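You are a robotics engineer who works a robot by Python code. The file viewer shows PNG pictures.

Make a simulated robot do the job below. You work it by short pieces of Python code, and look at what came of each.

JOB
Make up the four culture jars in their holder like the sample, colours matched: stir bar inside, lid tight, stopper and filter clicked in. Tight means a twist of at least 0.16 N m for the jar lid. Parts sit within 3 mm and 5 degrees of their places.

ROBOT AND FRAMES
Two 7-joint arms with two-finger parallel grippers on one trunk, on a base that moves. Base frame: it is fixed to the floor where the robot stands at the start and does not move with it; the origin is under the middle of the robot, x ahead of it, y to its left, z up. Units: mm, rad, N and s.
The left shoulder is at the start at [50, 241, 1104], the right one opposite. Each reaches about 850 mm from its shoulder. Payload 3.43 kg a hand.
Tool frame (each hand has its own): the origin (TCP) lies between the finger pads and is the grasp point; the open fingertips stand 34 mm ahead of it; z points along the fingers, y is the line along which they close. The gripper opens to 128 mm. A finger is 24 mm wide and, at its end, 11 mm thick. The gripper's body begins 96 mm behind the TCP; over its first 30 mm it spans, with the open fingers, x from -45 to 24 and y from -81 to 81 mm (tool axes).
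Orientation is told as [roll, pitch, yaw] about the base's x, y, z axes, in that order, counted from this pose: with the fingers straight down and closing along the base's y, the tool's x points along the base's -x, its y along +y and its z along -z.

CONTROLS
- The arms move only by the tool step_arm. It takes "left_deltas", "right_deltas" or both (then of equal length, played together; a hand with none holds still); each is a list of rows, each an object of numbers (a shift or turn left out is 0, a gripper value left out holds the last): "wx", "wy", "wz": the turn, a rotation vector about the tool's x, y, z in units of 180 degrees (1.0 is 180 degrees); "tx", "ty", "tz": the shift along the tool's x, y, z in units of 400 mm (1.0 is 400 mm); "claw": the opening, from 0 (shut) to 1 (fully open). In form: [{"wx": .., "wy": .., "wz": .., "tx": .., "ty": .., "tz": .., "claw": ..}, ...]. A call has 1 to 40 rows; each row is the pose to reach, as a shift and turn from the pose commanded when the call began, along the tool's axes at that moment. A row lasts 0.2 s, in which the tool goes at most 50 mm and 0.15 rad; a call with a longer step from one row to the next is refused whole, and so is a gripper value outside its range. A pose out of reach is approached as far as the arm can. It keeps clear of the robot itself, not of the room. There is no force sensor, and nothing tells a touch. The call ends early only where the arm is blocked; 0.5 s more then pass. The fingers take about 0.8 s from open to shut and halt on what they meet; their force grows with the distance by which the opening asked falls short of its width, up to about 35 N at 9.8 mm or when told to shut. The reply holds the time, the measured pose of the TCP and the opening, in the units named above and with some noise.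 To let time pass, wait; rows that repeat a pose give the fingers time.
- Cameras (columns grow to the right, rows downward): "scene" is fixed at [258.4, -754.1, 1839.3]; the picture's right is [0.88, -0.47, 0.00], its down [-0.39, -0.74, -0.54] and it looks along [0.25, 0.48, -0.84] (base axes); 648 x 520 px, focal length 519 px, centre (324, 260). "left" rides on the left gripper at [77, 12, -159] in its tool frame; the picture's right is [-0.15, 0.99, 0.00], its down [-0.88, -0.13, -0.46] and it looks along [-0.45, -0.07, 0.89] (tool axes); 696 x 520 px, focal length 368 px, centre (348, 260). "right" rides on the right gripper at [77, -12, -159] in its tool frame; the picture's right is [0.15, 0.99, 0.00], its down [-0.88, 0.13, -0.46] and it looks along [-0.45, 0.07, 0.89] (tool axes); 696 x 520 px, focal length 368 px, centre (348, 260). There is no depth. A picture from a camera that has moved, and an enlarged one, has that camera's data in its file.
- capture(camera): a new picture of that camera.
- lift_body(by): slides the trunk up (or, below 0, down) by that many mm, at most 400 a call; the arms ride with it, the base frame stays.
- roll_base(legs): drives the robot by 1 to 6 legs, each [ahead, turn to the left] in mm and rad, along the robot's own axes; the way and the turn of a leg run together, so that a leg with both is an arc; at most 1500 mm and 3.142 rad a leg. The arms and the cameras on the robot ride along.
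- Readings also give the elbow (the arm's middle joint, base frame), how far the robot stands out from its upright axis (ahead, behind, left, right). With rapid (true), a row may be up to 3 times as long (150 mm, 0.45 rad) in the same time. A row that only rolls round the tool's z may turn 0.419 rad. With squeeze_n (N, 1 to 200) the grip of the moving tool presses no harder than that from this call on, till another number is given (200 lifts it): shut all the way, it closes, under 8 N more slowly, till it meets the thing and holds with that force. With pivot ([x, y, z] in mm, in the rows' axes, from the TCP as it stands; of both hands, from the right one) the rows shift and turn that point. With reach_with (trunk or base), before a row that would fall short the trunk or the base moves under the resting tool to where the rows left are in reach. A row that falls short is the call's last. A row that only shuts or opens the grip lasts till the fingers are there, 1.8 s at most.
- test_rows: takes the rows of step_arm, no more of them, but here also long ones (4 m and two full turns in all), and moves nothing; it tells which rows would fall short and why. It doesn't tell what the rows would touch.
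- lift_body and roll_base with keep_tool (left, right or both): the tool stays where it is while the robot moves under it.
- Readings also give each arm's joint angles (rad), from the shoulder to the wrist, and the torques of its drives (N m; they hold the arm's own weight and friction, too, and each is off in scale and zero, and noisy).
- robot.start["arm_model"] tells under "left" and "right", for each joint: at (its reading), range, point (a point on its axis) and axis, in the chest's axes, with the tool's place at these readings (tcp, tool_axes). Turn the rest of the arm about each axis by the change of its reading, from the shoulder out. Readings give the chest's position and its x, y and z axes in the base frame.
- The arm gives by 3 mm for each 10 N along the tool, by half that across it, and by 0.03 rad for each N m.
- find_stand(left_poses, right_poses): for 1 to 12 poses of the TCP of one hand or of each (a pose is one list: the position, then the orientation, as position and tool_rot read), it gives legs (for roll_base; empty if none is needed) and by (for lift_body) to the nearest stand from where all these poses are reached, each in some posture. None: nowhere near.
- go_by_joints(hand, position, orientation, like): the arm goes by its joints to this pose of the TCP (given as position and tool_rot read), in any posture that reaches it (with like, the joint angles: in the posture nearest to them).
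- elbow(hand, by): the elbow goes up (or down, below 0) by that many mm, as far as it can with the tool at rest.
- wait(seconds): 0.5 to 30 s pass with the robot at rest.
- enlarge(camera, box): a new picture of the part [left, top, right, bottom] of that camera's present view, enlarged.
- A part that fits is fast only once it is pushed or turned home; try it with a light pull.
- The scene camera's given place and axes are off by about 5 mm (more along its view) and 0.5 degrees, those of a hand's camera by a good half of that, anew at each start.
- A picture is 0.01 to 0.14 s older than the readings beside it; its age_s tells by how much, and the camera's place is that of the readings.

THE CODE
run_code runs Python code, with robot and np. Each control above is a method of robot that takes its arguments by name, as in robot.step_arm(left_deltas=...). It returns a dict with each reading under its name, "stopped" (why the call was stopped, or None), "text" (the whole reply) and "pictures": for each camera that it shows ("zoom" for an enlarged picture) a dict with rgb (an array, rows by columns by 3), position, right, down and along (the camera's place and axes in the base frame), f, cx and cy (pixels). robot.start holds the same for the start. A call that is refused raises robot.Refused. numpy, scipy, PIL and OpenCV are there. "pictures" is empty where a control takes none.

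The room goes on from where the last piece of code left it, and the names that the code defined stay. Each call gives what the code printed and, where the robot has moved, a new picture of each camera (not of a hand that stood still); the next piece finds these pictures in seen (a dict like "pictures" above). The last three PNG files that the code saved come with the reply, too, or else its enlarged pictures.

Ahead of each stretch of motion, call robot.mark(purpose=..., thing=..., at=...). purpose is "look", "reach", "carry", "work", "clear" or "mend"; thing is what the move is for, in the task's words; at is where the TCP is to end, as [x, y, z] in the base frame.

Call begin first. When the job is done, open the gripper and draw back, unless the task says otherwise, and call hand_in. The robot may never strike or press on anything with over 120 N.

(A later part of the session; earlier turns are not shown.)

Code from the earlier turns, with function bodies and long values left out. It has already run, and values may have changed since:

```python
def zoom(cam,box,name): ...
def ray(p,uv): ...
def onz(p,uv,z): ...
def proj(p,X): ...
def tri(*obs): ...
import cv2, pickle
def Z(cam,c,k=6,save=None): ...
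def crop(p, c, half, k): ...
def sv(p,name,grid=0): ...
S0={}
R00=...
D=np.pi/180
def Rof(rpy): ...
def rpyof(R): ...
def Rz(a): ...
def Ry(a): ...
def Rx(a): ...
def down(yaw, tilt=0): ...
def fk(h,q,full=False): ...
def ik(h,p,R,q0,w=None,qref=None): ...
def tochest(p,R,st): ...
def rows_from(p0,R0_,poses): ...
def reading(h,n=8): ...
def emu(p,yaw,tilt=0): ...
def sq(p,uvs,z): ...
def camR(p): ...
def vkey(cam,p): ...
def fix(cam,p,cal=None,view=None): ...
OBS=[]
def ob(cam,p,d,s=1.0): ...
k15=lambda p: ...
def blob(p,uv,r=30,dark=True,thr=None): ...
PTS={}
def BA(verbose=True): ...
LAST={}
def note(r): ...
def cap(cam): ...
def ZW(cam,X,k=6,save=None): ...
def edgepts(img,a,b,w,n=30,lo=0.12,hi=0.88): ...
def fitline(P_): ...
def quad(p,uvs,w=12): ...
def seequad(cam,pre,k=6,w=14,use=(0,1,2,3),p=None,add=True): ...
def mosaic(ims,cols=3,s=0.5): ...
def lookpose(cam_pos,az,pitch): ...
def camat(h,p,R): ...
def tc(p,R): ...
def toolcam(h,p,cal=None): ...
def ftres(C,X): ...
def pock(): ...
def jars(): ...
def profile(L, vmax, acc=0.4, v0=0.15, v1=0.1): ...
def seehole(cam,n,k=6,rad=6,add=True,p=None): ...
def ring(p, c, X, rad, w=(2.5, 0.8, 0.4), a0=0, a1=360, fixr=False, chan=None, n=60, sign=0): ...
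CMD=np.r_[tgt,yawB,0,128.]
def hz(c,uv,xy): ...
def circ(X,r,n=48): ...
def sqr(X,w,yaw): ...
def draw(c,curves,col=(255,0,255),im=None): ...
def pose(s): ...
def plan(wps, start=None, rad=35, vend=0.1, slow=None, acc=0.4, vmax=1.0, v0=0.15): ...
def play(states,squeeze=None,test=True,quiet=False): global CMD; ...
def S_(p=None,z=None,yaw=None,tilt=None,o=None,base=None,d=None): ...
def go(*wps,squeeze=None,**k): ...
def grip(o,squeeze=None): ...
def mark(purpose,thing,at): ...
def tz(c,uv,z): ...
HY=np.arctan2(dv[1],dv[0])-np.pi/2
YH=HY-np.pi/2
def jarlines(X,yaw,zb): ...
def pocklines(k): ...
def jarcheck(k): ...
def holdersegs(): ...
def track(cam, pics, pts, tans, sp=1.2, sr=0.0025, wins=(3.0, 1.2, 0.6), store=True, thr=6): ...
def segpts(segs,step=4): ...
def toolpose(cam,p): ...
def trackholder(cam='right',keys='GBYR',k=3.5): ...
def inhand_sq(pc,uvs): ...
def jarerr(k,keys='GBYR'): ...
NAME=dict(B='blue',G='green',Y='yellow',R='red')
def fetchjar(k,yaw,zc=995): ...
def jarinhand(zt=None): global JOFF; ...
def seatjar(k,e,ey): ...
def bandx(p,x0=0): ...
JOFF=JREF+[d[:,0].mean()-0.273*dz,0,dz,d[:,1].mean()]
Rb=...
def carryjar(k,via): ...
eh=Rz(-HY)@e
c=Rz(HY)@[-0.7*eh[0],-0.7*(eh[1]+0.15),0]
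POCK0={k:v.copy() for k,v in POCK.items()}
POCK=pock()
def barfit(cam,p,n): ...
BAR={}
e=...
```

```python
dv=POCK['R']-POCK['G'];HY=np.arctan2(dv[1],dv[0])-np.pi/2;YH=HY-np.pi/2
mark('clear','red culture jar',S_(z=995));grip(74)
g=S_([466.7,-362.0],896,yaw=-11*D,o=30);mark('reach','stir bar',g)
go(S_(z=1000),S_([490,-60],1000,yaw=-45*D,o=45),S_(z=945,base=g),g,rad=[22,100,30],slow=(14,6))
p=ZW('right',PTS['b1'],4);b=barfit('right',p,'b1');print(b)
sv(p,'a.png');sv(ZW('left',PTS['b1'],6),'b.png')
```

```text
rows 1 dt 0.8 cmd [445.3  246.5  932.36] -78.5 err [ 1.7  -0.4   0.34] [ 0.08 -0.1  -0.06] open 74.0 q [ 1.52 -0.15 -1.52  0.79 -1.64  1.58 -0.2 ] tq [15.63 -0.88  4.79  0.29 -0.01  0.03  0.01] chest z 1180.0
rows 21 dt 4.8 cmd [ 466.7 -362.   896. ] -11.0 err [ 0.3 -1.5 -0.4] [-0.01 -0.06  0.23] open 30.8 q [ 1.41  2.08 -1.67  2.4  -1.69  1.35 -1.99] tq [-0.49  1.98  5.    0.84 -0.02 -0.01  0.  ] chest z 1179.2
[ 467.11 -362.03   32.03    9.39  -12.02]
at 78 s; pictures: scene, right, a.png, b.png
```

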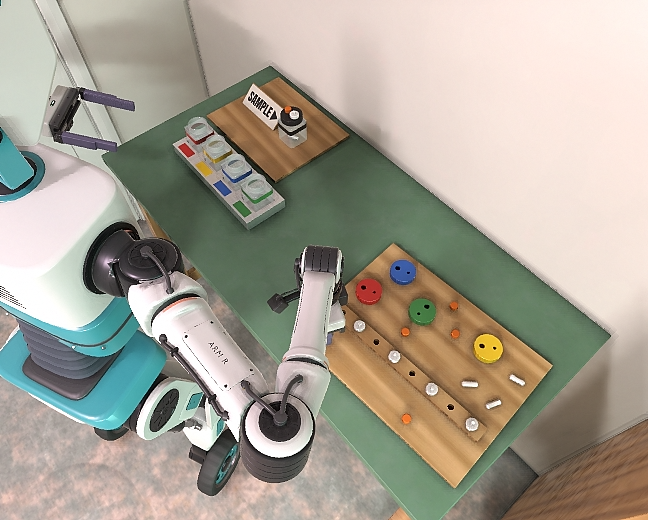

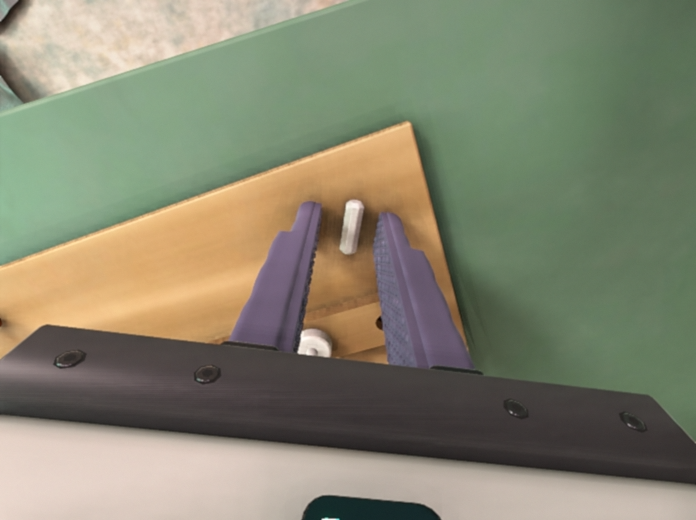

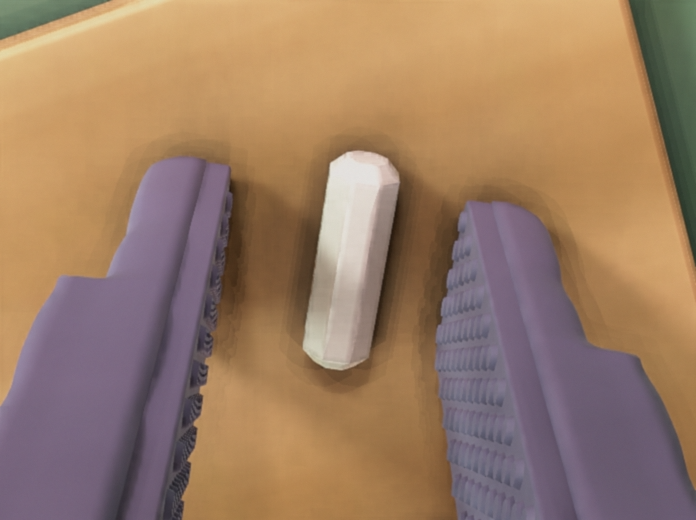

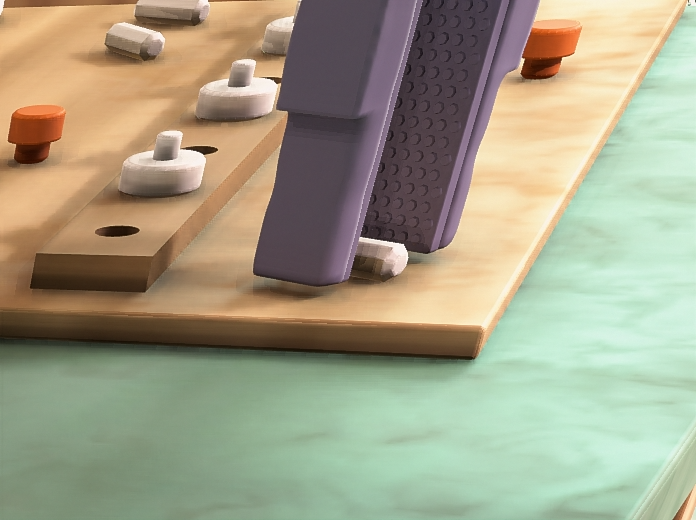

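```python
a=S_(d=[0.2,1.2,-1.4]);play([a,S_(o=0,base=a)],squeeze=15)
print(LAST['right']['o'])
assert 6<LAST['right']['o']<11
def carrybar(k,yaw,via=[],zc=992):
    t=S_(POCK[k][:2]+[-1.2,0.5],981,yaw=yaw,tilt=0);mark('carry','stir bar',t)
    w=[S_(z=935)]+[S_(v,base=t,yaw=CMD[3]+(yaw-CMD[3])*0.8) for v in via]+[S_(z=zc+4,base=t),t]
    go(*w,rad=[25]+[100]*len(via)+[12],slow=(8,8))
    sv(mosaic([ZW('left',POCK[k]+[0,0,55],5),Z('right',(348,235),3)],2,1),'a.png')
carrybar('G',-20*D,[(485,-110,996)])
```

```text
rows 2 dt 1.7 cmd [ 466.9 -360.8  894.6] -11.0 err [-0.7 -1.1 -0.1] [-0.01 -0.06  0.23] open 8.2 q [ 1.4   2.08 -1.67  2.4  -1.7   1.35 -1.98] tq [-0.29  1.63  5.06  0.61  0.    0.02  0.  ] chest z 1179.2
8.2
rows 13 dt 3.0 cmd [493.78  10.98 981.  ] -20.0 err [ 0.62  0.72 -2.  ] [-0.03  0.07  0.  ] open 8.2 q [ 1.53  0.68 -1.41  1.82 -1.57  1.71 -1.02] tq [12.09  0.51  6.71  0.09 -0.08 -0.09  0.04] chest z 1181.1
at 83 s; pictures: scene, right, a.png
```

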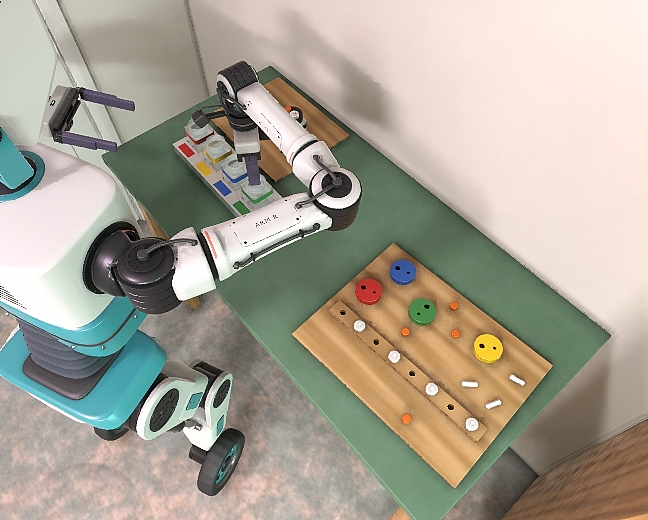

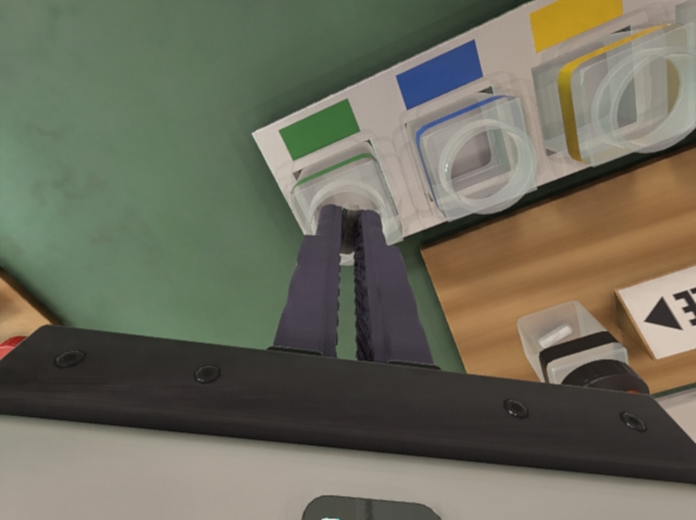

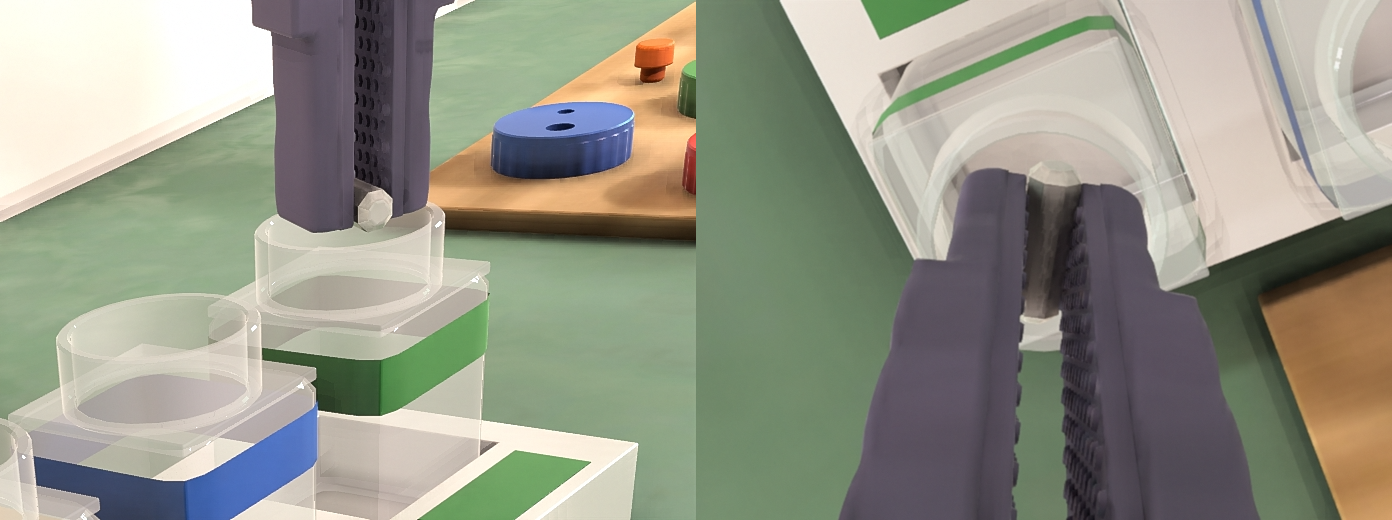

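```python
def dropbar(k):
    mark('clear','stir bar',S_(z=1000));grip(17)
def fetchbar(xy,yaw,tilt=0,z=895.3,via=(500,-80)):
    g=S_(xy,z,yaw=yaw,tilt=tilt,o=30);mark('reach','stir bar',g)
    v=S_(via,997,yaw=CMD[3]+(yaw-CMD[3])*0.25,o=30)
    w=[S_(z=997,o=22)]+([v] if via[1]<CMD[1]-100 else [])+[S_(z=945,base=g),g]
    go(*w,rad=[12]+[100]*(len(w)-3)+[30],slow=(14,6))
def barcheck(n):
    p=ZW('right',PTS[n],4);b=barfit('right',p,n);m=LAST['right'];tip=m['p']+m['R']@[0,0,31]
    print('bar',b,'tip centre',tip,'bar in tool',m['R'].T@(np.r_[b[:2],863.1]-m['p']))
    return p,b
dropbar('G')
fetchbar([670.6,-593.8],-31*D)
p,b=barcheck('b2')
sv(mosaic([p,ZW('left',POCK['G']+[0,0,20],5)],2,1),'a.png');sv(ZW('scene',POCK['G']+[0,0,30]),'b.png')
```

```text
rows 1 dt 0.7 cmd [493.78  10.98 981.  ] -20.0 err [ 0.62  0.62 -2.1 ] [-0.03  0.07  0.  ] open 17.4 q [ 1.53  0.69 -1.41  1.82 -1.57  1.71 -1.02] tq [12.49 -0.5   6.78 -0.03  0.01  0.02  0.  ] chest z 1181.1
rows 20 dt 4.5 cmd [ 670.6 -593.8  895.3] -31.0 err [-1.4  0.8  1.1] [ 0.01 -0.21 -0.05] open 30.5 q [ 1.4   1.76 -1.64  1.08 -1.43  1.38 -2.66] tq [ 1.72  2.66  5.68 -0.86  0.05 -0.06 -0.02] chest z 1180.7
bar [ 670.69 -594.79   31.      9.24  -35.73] tip centre [ 669.31 -592.99  865.4 ] bar in tool [-2.1  -0.83 33.3 ]
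at 88 s; pictures: scene, right, a.png, b.png
```

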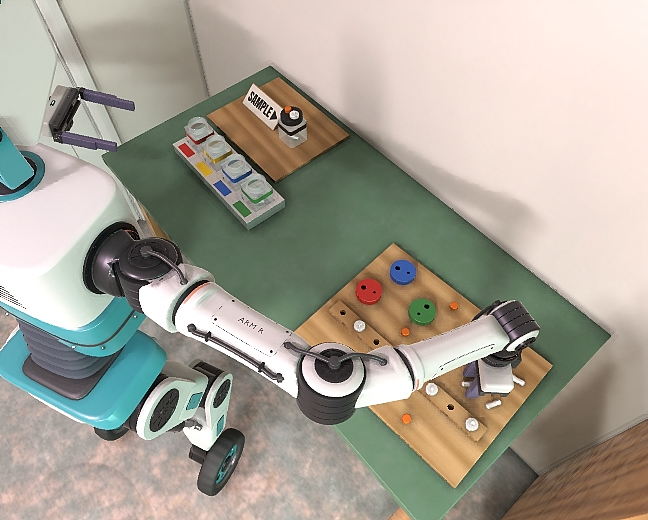

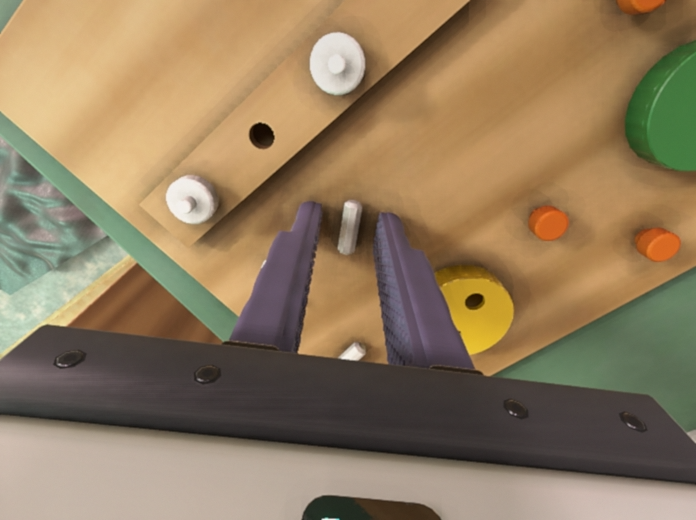

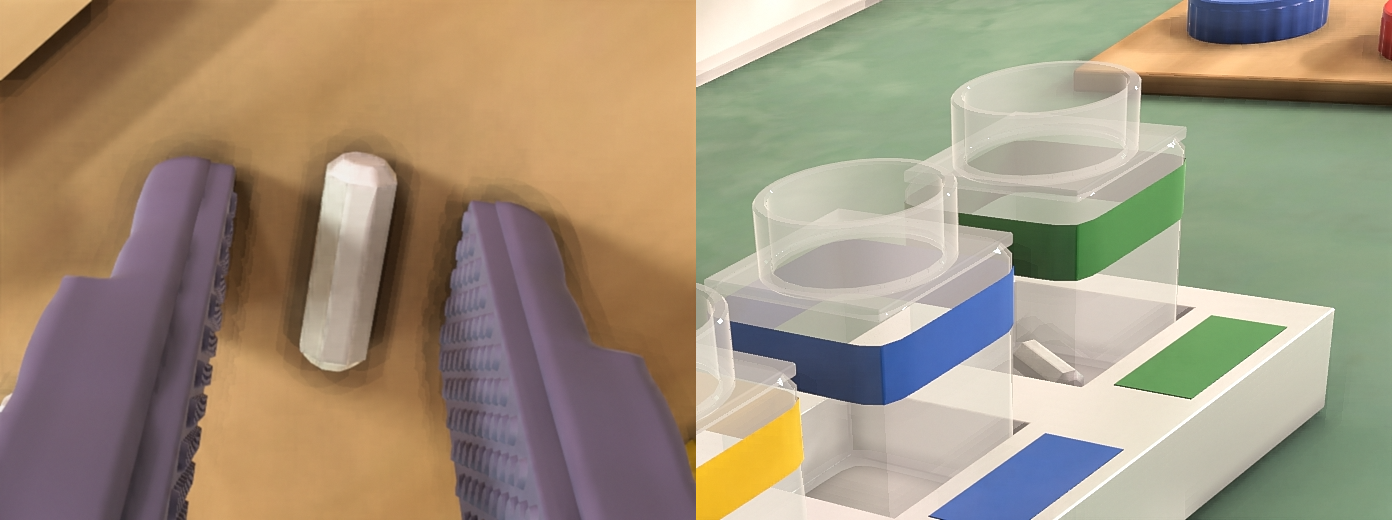

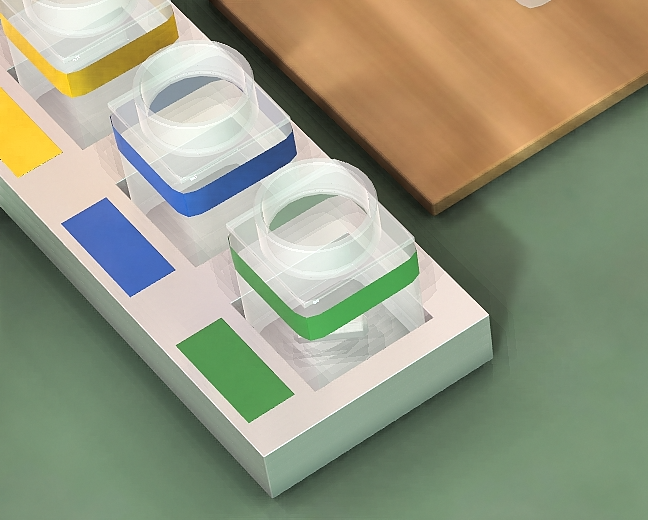

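```python
T1={n:ZW('right',PTS[n]) for n in ('st2','st3','f3','f4')}
ims=[seehole('right',n,rad=rr) for n,rr in [('h4',6.1),('LYb',5.8)]]
def takebar(b):
    m=LAST['right'];d=m['R'].T@(np.r_[b[:2],863.1]-m['p'])
    low=(m['p']+m['R']@[12*np.sign(CMD[4]),0,34])[2]
    dd=m['R']@[0,d[1],0];dd[2]=860.3-low
    a=S_(d=dd);play([a,S_(o=0,base=a)],squeeze=15)
    assert 6<LAST['right']['o']<11
takebar(b)
carrybar('B',-45*D,[(520,-90,996)])
```

```text
right h4 [0.9 5. ] r 6.13 q 1.0
right LYb [0.9 4.1] r 5.82 q 0.97
rows 2 dt 1.6 cmd [ 670.17 -594.51  893.2 ] -31.0 err [-0.87 -0.49 -0.4 ] [ 0.07 -0.11 -0.05] open 8.7 q [ 1.4   1.76 -1.64  1.08 -1.42  1.37 -2.66] tq [ 1.94  2.46  5.7  -1.2  -0.02  0.02  0.02] chest z 1180.7
rows 20 dt 4.4 cmd [477.31  91.43 981.  ] -45.0 err [-1.31 -0.33  0.7 ] [0.08 0.08 0.14] open 8.6 q [ 1.56  0.42 -1.43  1.58 -1.58  1.7  -0.56] tq [13.73  0.23  6.69  0.31 -0.07 -0.06  0.05] chest z 1179.9
at 94 s; pictures: scene, right, a.png
```

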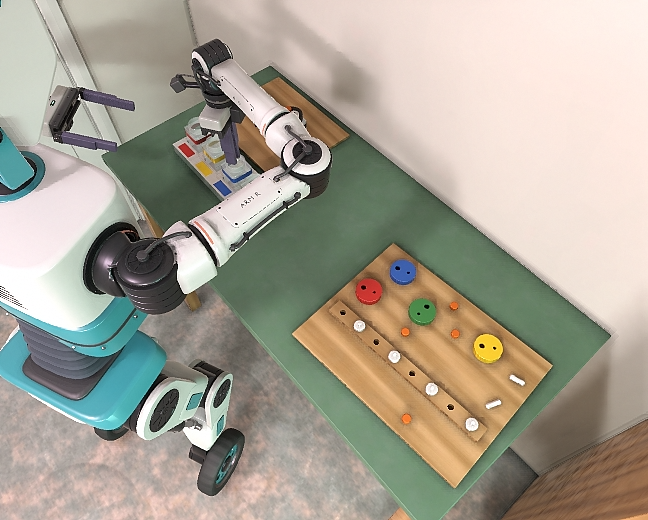

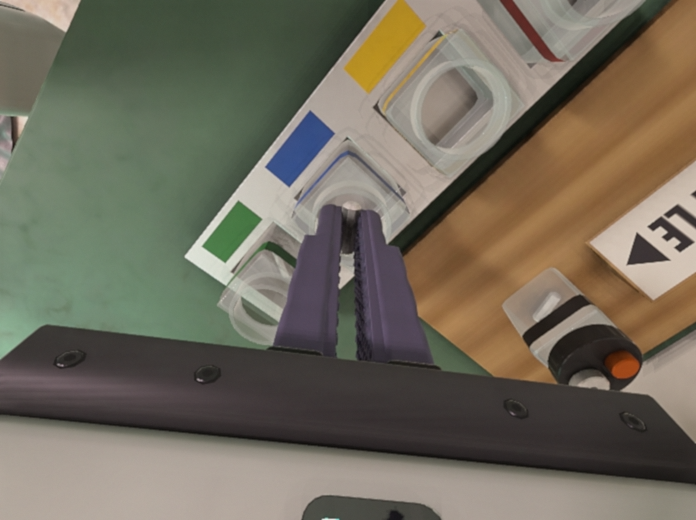

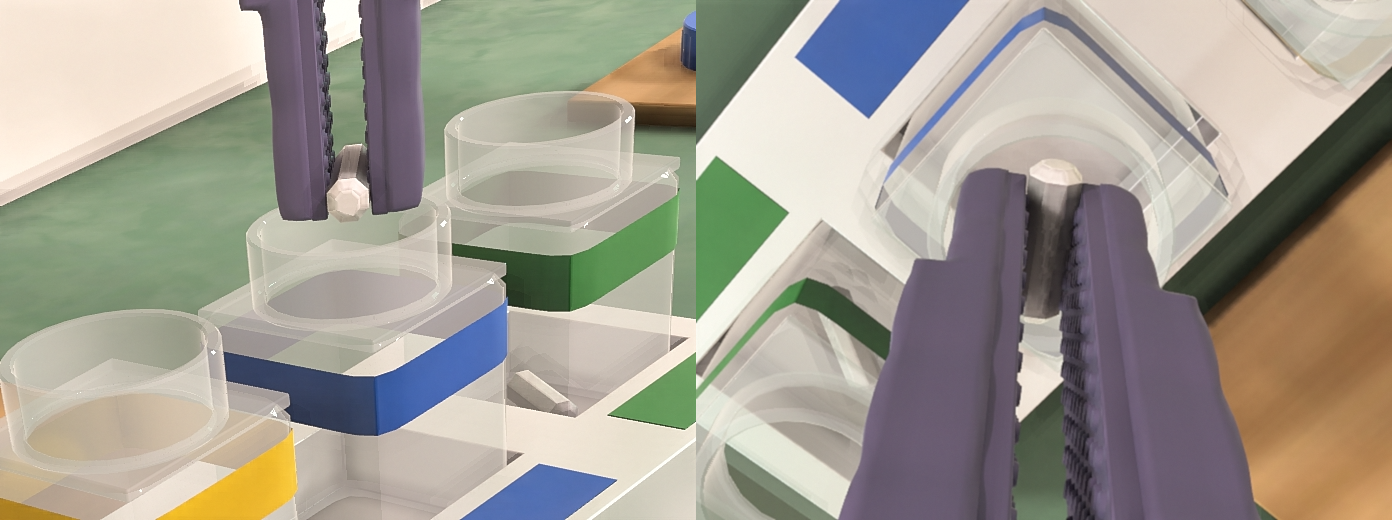

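```python
dropbar('B')
yw,tl=-62.7*D,15*D;off=down(yw,tl)@[4,0,33]
fetchbar(np.array([756.8,-631.0])-off[:2],yw,tl,z=898.0)
p,b=barcheck('b4')
sv(mosaic([p,ZW('left',POCK['B']+[0,0,20],5)],2,1),'a.png')
```

```text
rows 1 dt 0.8 cmd [477.31  91.43 981.  ] -45.0 err [-1.31 -0.33  0.6 ] [0.08 0.08 0.14] open 17.2 q [ 1.56  0.42 -1.43  1.58 -1.58  1.7  -0.56] tq [13.81 -0.46  6.84 -0.07  0.02  0.02  0.02] chest z 1179.9
rows 23 dt 5.1 cmd [ 754.65 -626.84  898.  ] -62.7 err [ 0.15 -2.46  1.4 ] [-0.04  0.29  0.  ] open 29.6 q [ 1.23  1.51 -1.42  0.75 -1.67  1.29 -2.14] tq [ 4.21  5.    4.39 -1.23 -0.14 -0.2  -0.05] chest z 1177.7
bar [ 753.64 -625.48   18.88    7.17  -63.17] tip centre [ 758.33 -636.45  869.44] bar in tool [13.13  0.9  34.07]
at 100 s; pictures: scene, right, a.png
```

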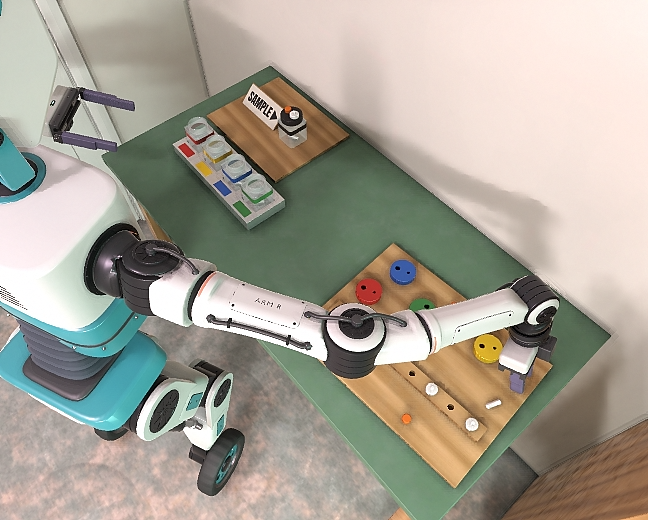

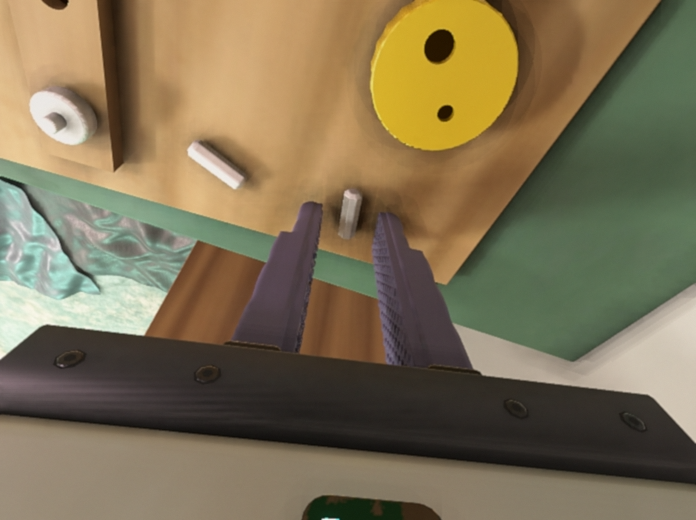

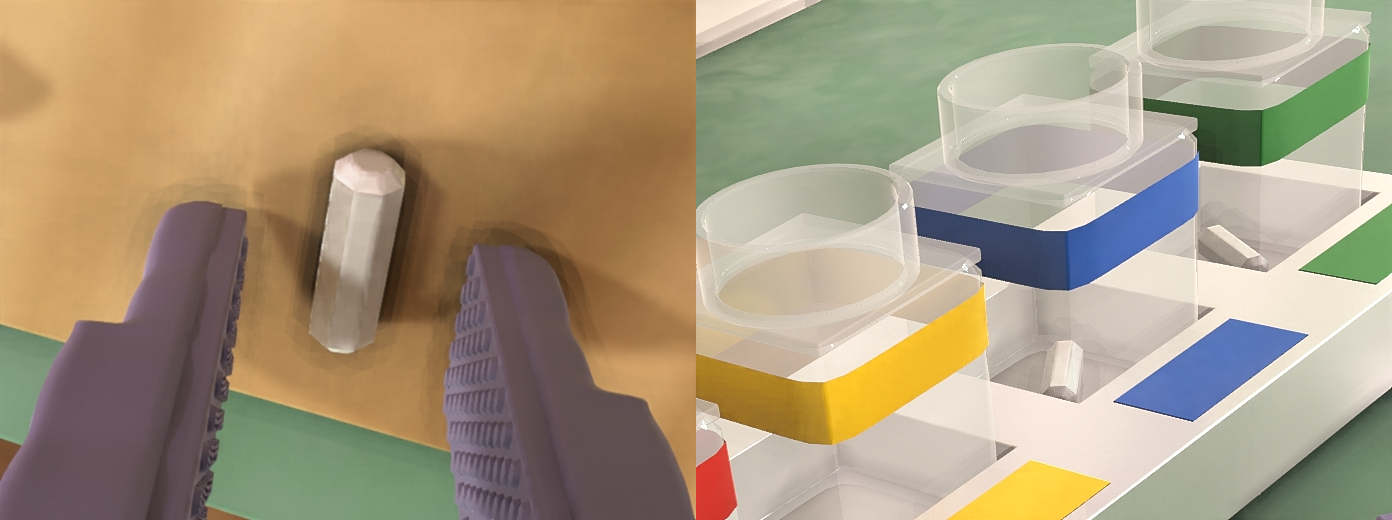

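```python
X=onz(fix('right',p),(357,250),863.1);m=LAST['right'];d=m['R'].T@(X-m['p']);print(X,d)
ims=[seehole('right',n,rad=rr) for n,rr in [('LYs',3.5),('LYb',5.8)]]
low=(m['p']+m['R']@[12,0,34])[2];dd=X-(m['p']+m['R']@[4.5,0,33]);dd[2]=860.0-low;print(dd)
a=S_(d=dd);play([a,S_(o=0,base=a)],squeeze=15)
assert 6<LAST['right']['o']<11
p=Z('right',(348,225),4);sv(p,'b.png')
yw=-105*D;off=down(yw,tl)@[4.5,0,33]
t=S_(POCK['Y'][:2]+[-0.8,0.3]-off[:2],983,yaw=yw);mark('carry','stir bar',t)
go(S_(z=937),S_((520,-80,1000),yaw=-95*D),S_(z=998,base=t),t,rad=[25,100,12],slow=(8,8))
sv(mosaic([ZW('left',POCK['Y']+[0,0,55],5),Z('right',(348,225),3)],2,1),'a.png')
```

```text
[ 756.75 -628.64  863.1 ] [ 9.03  2.22 35.15]
right LYs [  7.3 -12.6] r 2.91 q 0.63
right LYb [ 11.2 -11.7] r 5.44 q 0.77
[ 0.2   4.41 -3.46]
rows 2 dt 1.7 cmd [ 754.85 -622.43  894.54] -62.7 err [-0.15 -1.27  0.86] [-0.04  0.29  0.  ] open 8.4 q [ 1.22  1.51 -1.42  0.77 -1.66  1.28 -2.12] tq [ 4.83  5.78  4.32 -0.8  -0.23 -0.12  0.03] chest z 1177.7
rows 23 dt 5.1 cmd [462.42 175.64 983.  ] -105.0 err [-0.42  2.06 -0.5 ] [ 0.09 -0.08  0.05] open 8.1 q [ 1.69 -0.12 -1.72  0.73 -1.33  1.81  0.18] tq [15.29  0.32  4.33 -1.37 -0.05  0.19 -0.02] chest z 1178.0
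at 107 s; pictures: scene, right, b.png, a.png
```

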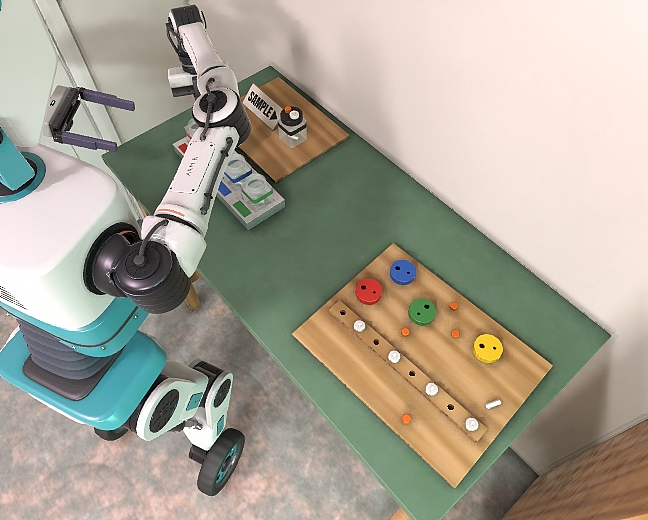

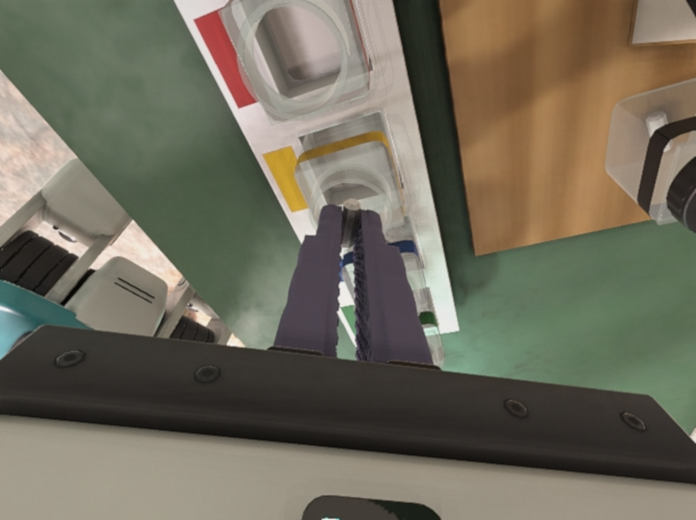

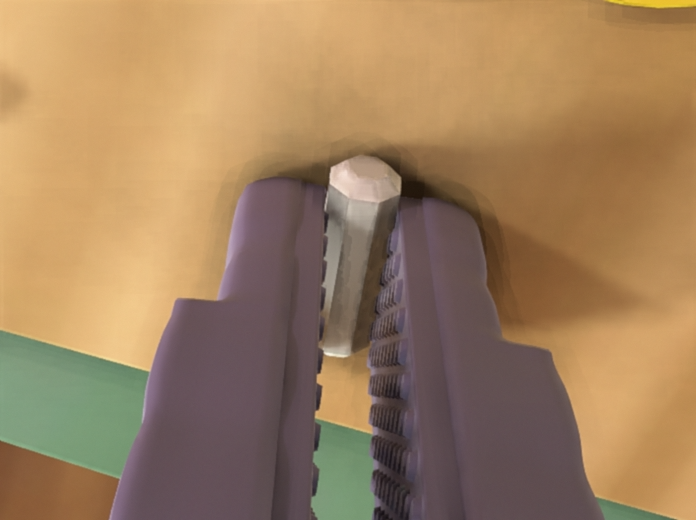

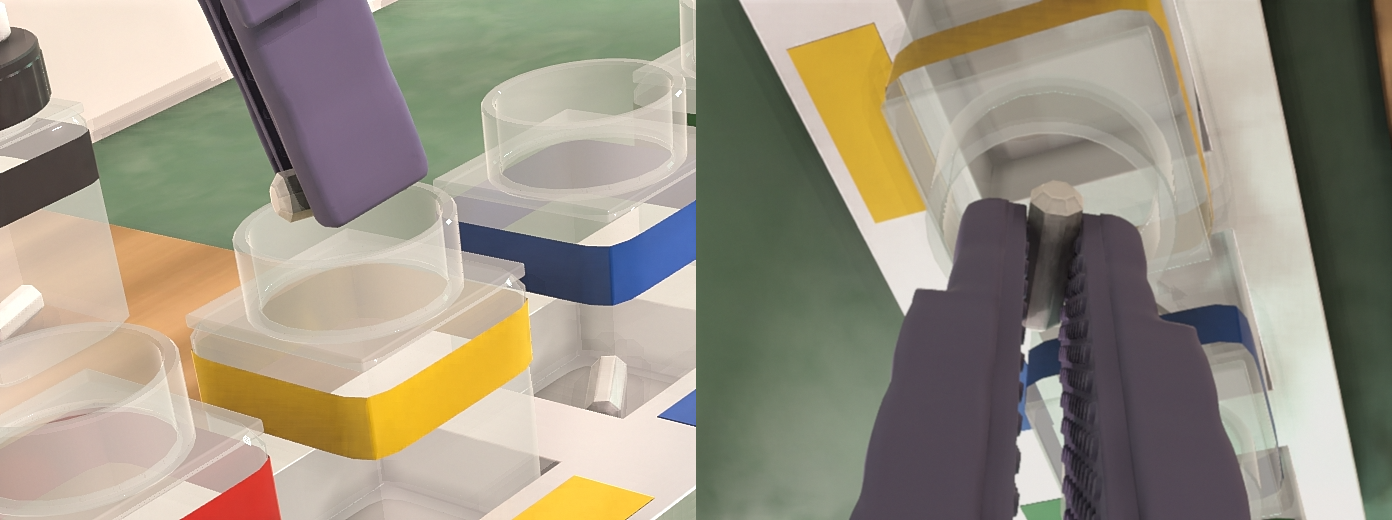

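```python
print(OBS[-1][0]);OBS.pop()
dropbar('Y')
fetchbar([686.5,-646.0],-188.3*D,0,z=895.3)
p,b=barcheck('b3')
sv(mosaic([p,ZW('left',POCK['Y']+[0,0,20],5)],2,1),'a.png')
```

```text
LYb
rows 1 dt 0.5 cmd [462.42 175.64 983.  ] -105.0 err [-0.52  2.16 -0.6 ] [ 0.09 -0.08  0.05] open 17.0 q [ 1.69 -0.12 -1.72  0.74 -1.33  1.81  0.18] tq [15.63  0.93  4.23 -1.07  0.03  0.3  -0.01] chest z 1178.0
rows 25 dt 5.4 cmd [ 686.5 -646.   895.3] -188.3 err [ 0.1 -0.6  0.5] [-0.23  0.03  0.07] open 29.6 q [ 1.67  1.63 -1.88  0.7  -1.42  1.43 -0.15] tq [ 2.65 -2.07  4.47 -0.97 -0.03 -0.02 -0.02] chest z 1176.8
bar [ 685.34 -647.52   30.75    7.57  -10.63] tip centre [ 686.58 -646.72  864.8 ] bar in tool [-1.12  0.96 32.7 ]
at 113 s; pictures: scene, right, a.png
```

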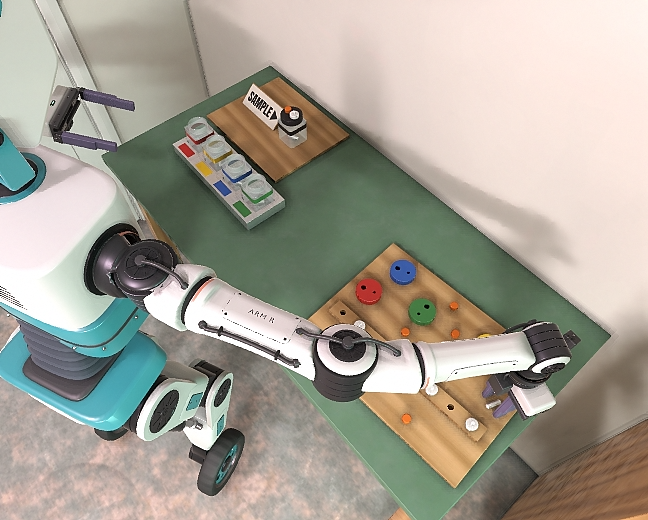

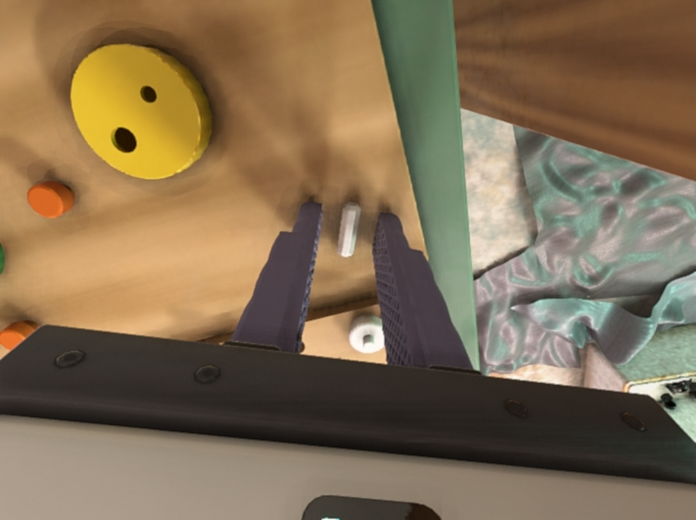

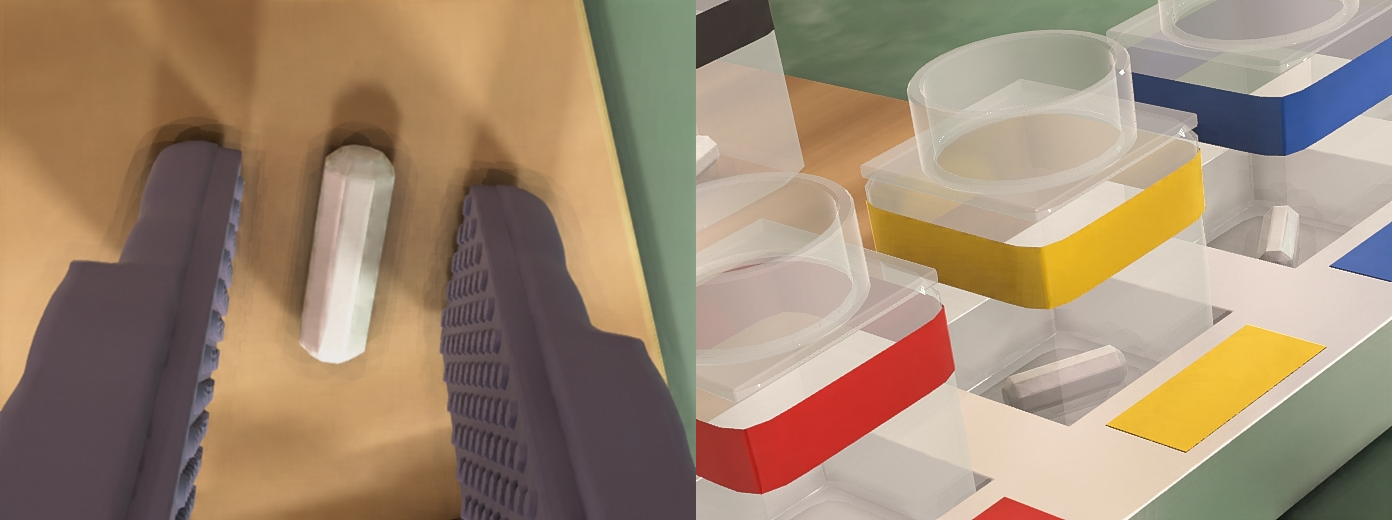

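```python
ims=[seehole('right',n,rad=rr) for n,rr in [('LYs',3.5),('LYb',5.8)]]
X=onz(fix('right',p),(348,254),863.1);takebar(X)
carrybar('R',-85*D,[(520,-90,996)])
```

```text
right LYs [12.5 -6.9] r 3.27 q 0.58
right LYb [-3.8 -4.4] r 5.83 q 0.95
rows 2 dt 1.7 cmd [ 686.52 -645.83  893.8 ] -188.3 err [0.58 1.73 0.2 ] [-0.23  0.03  0.07] open 8.3 q [ 1.67  1.63 -1.89  0.7  -1.41  1.42 -0.15] tq [ 2.68 -1.95  4.24 -1.04  0.01  0.02 -0.02] chest z 1176.8
rows 25 dt 5.5 cmd [444.51 252.21 981.  ] -85.0 err [ 0.19  1.19 -1.2 ] [ 0.18 -0.04  0.03] open 8.3 q [ 1.66 -0.19 -1.6   0.72 -1.48  1.6  -0.11] tq [15.93  0.82  4.54 -0.38 -0.03 -0.11  0.05] chest z 1179.1
at 120 s; pictures: scene, right, a.png
```

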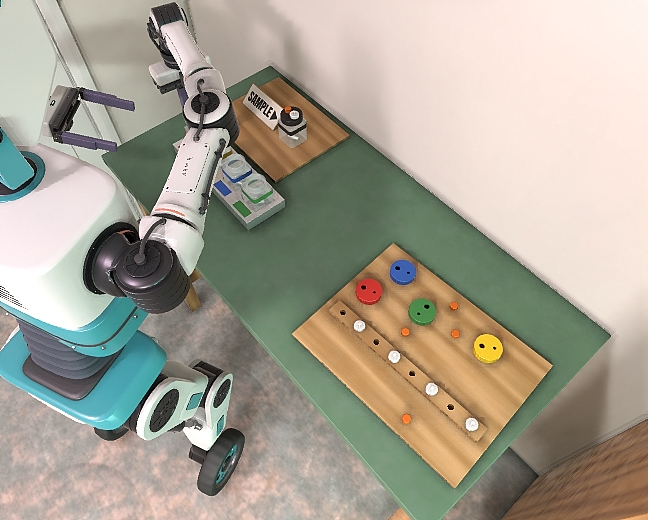

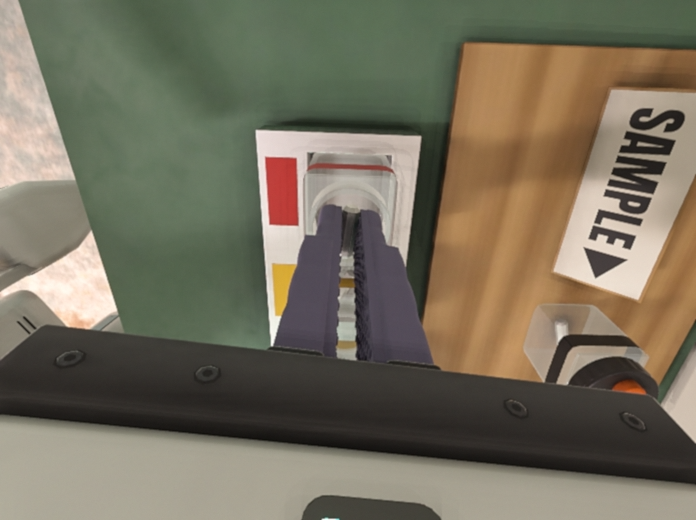

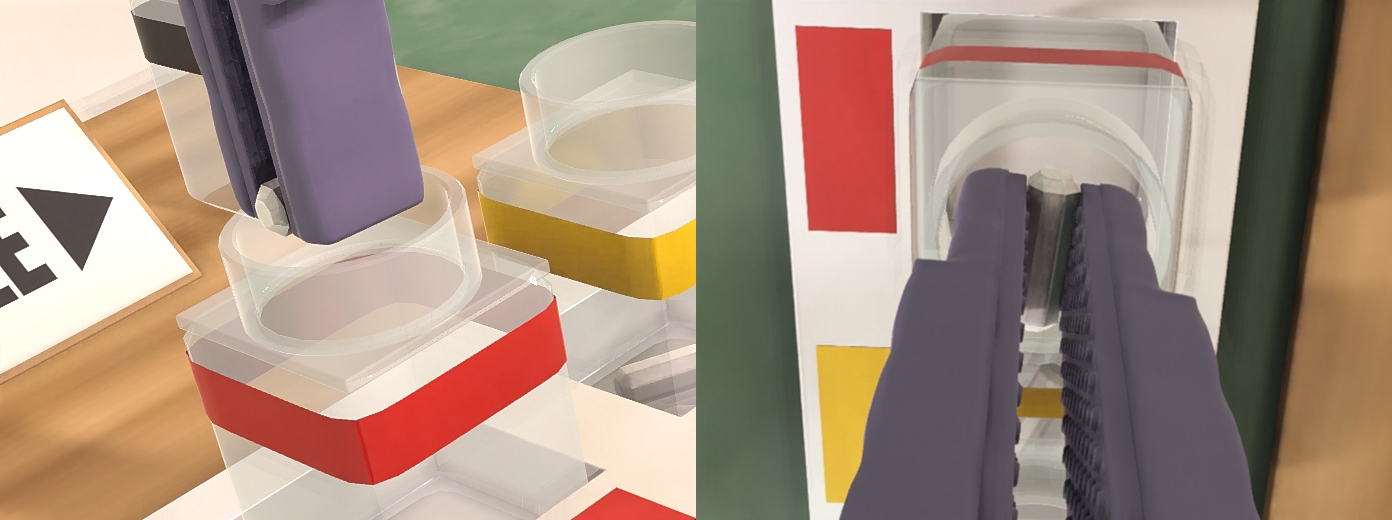

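```python
LID={k:(PTS['L'+k+'b']+PTS['L'+k+'s'])/2 for k in 'GBYR'};print(LID)
dropbar('R')
g=S_(LID['G'][:2],916,yaw=0,o=70);mark('reach','green lid',S_(z=895,base=g))
go(S_(z=997,o=22),S_((500,-80),997,yaw=-35*D,o=55),S_(z=950,base=g),g,rad=[12,100,25],slow=(10,7))
pl_=ZW('right',LID['G'],3.2);c=fix('right',pl_)
for n,rr in (('LGb',5.8),('LGs',3.5)):
    u,e=ring(pl_,c,PTS[n],rr);print(n,e)
u,e=ring(pl_,c,LID['G'],27.3);print(e)
sv(draw(c,[circ(e[2],e[0])]),'a.png')
sv(mosaic([ZW('left',POCK['R']+[0,0,20],4),ZW('scene',(POCK['B']+POCK['Y'])/2+[0,0,30],5)],2,1),'b.png')
```

```text
{'G': array([ 675.76, -420.02,  874.41]), 'B': array([ 692.32, -318.77,  874.42]), 'Y': array([ 744.8 , -550.93,  874.44]), 'R': array([ 601.47, -325.01,  874.42])}
rows 1 dt 0.5 cmd [444.51 252.21 981.  ] -85.0 err [ 0.19  1.29 -1.1 ] [ 0.3  -0.15  0.03] open 17.2 q [ 1.66 -0.19 -1.6   0.72 -1.48  1.6  -0.11] tq [15.19  0.66  4.5  -0.58  0.01  0.02  0.  ] chest z 1179.1
rows 21 dt 4.8 cmd [ 675.76 -420.02  916.  ] 0.0 err [0.14 1.32 1.  ] [ 0.06 -0.17  0.06] open 69.2 q [ 1.49  1.66 -1.56  1.51 -1.56  1.5  -2.65] tq [ 4.62  1.42  6.61  0.19 -0.07 -0.06  0.05] chest z 1174.0
LGb (np.float64(5.768019642491967), np.float64(0.9166666666666666), array([ 688.89, -417.  ,  874.41]))
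LGs (np.float64(3.4805020538553375), np.float64(0.9), array([ 664.65, -422.99,  874.42]))
(np.float64(27.916648997496317), np.float64(0.7833333333333333), array([ 676.01, -420.18,  874.41]))
at 125 s; pictures: scene, right, a.png, b.png
```

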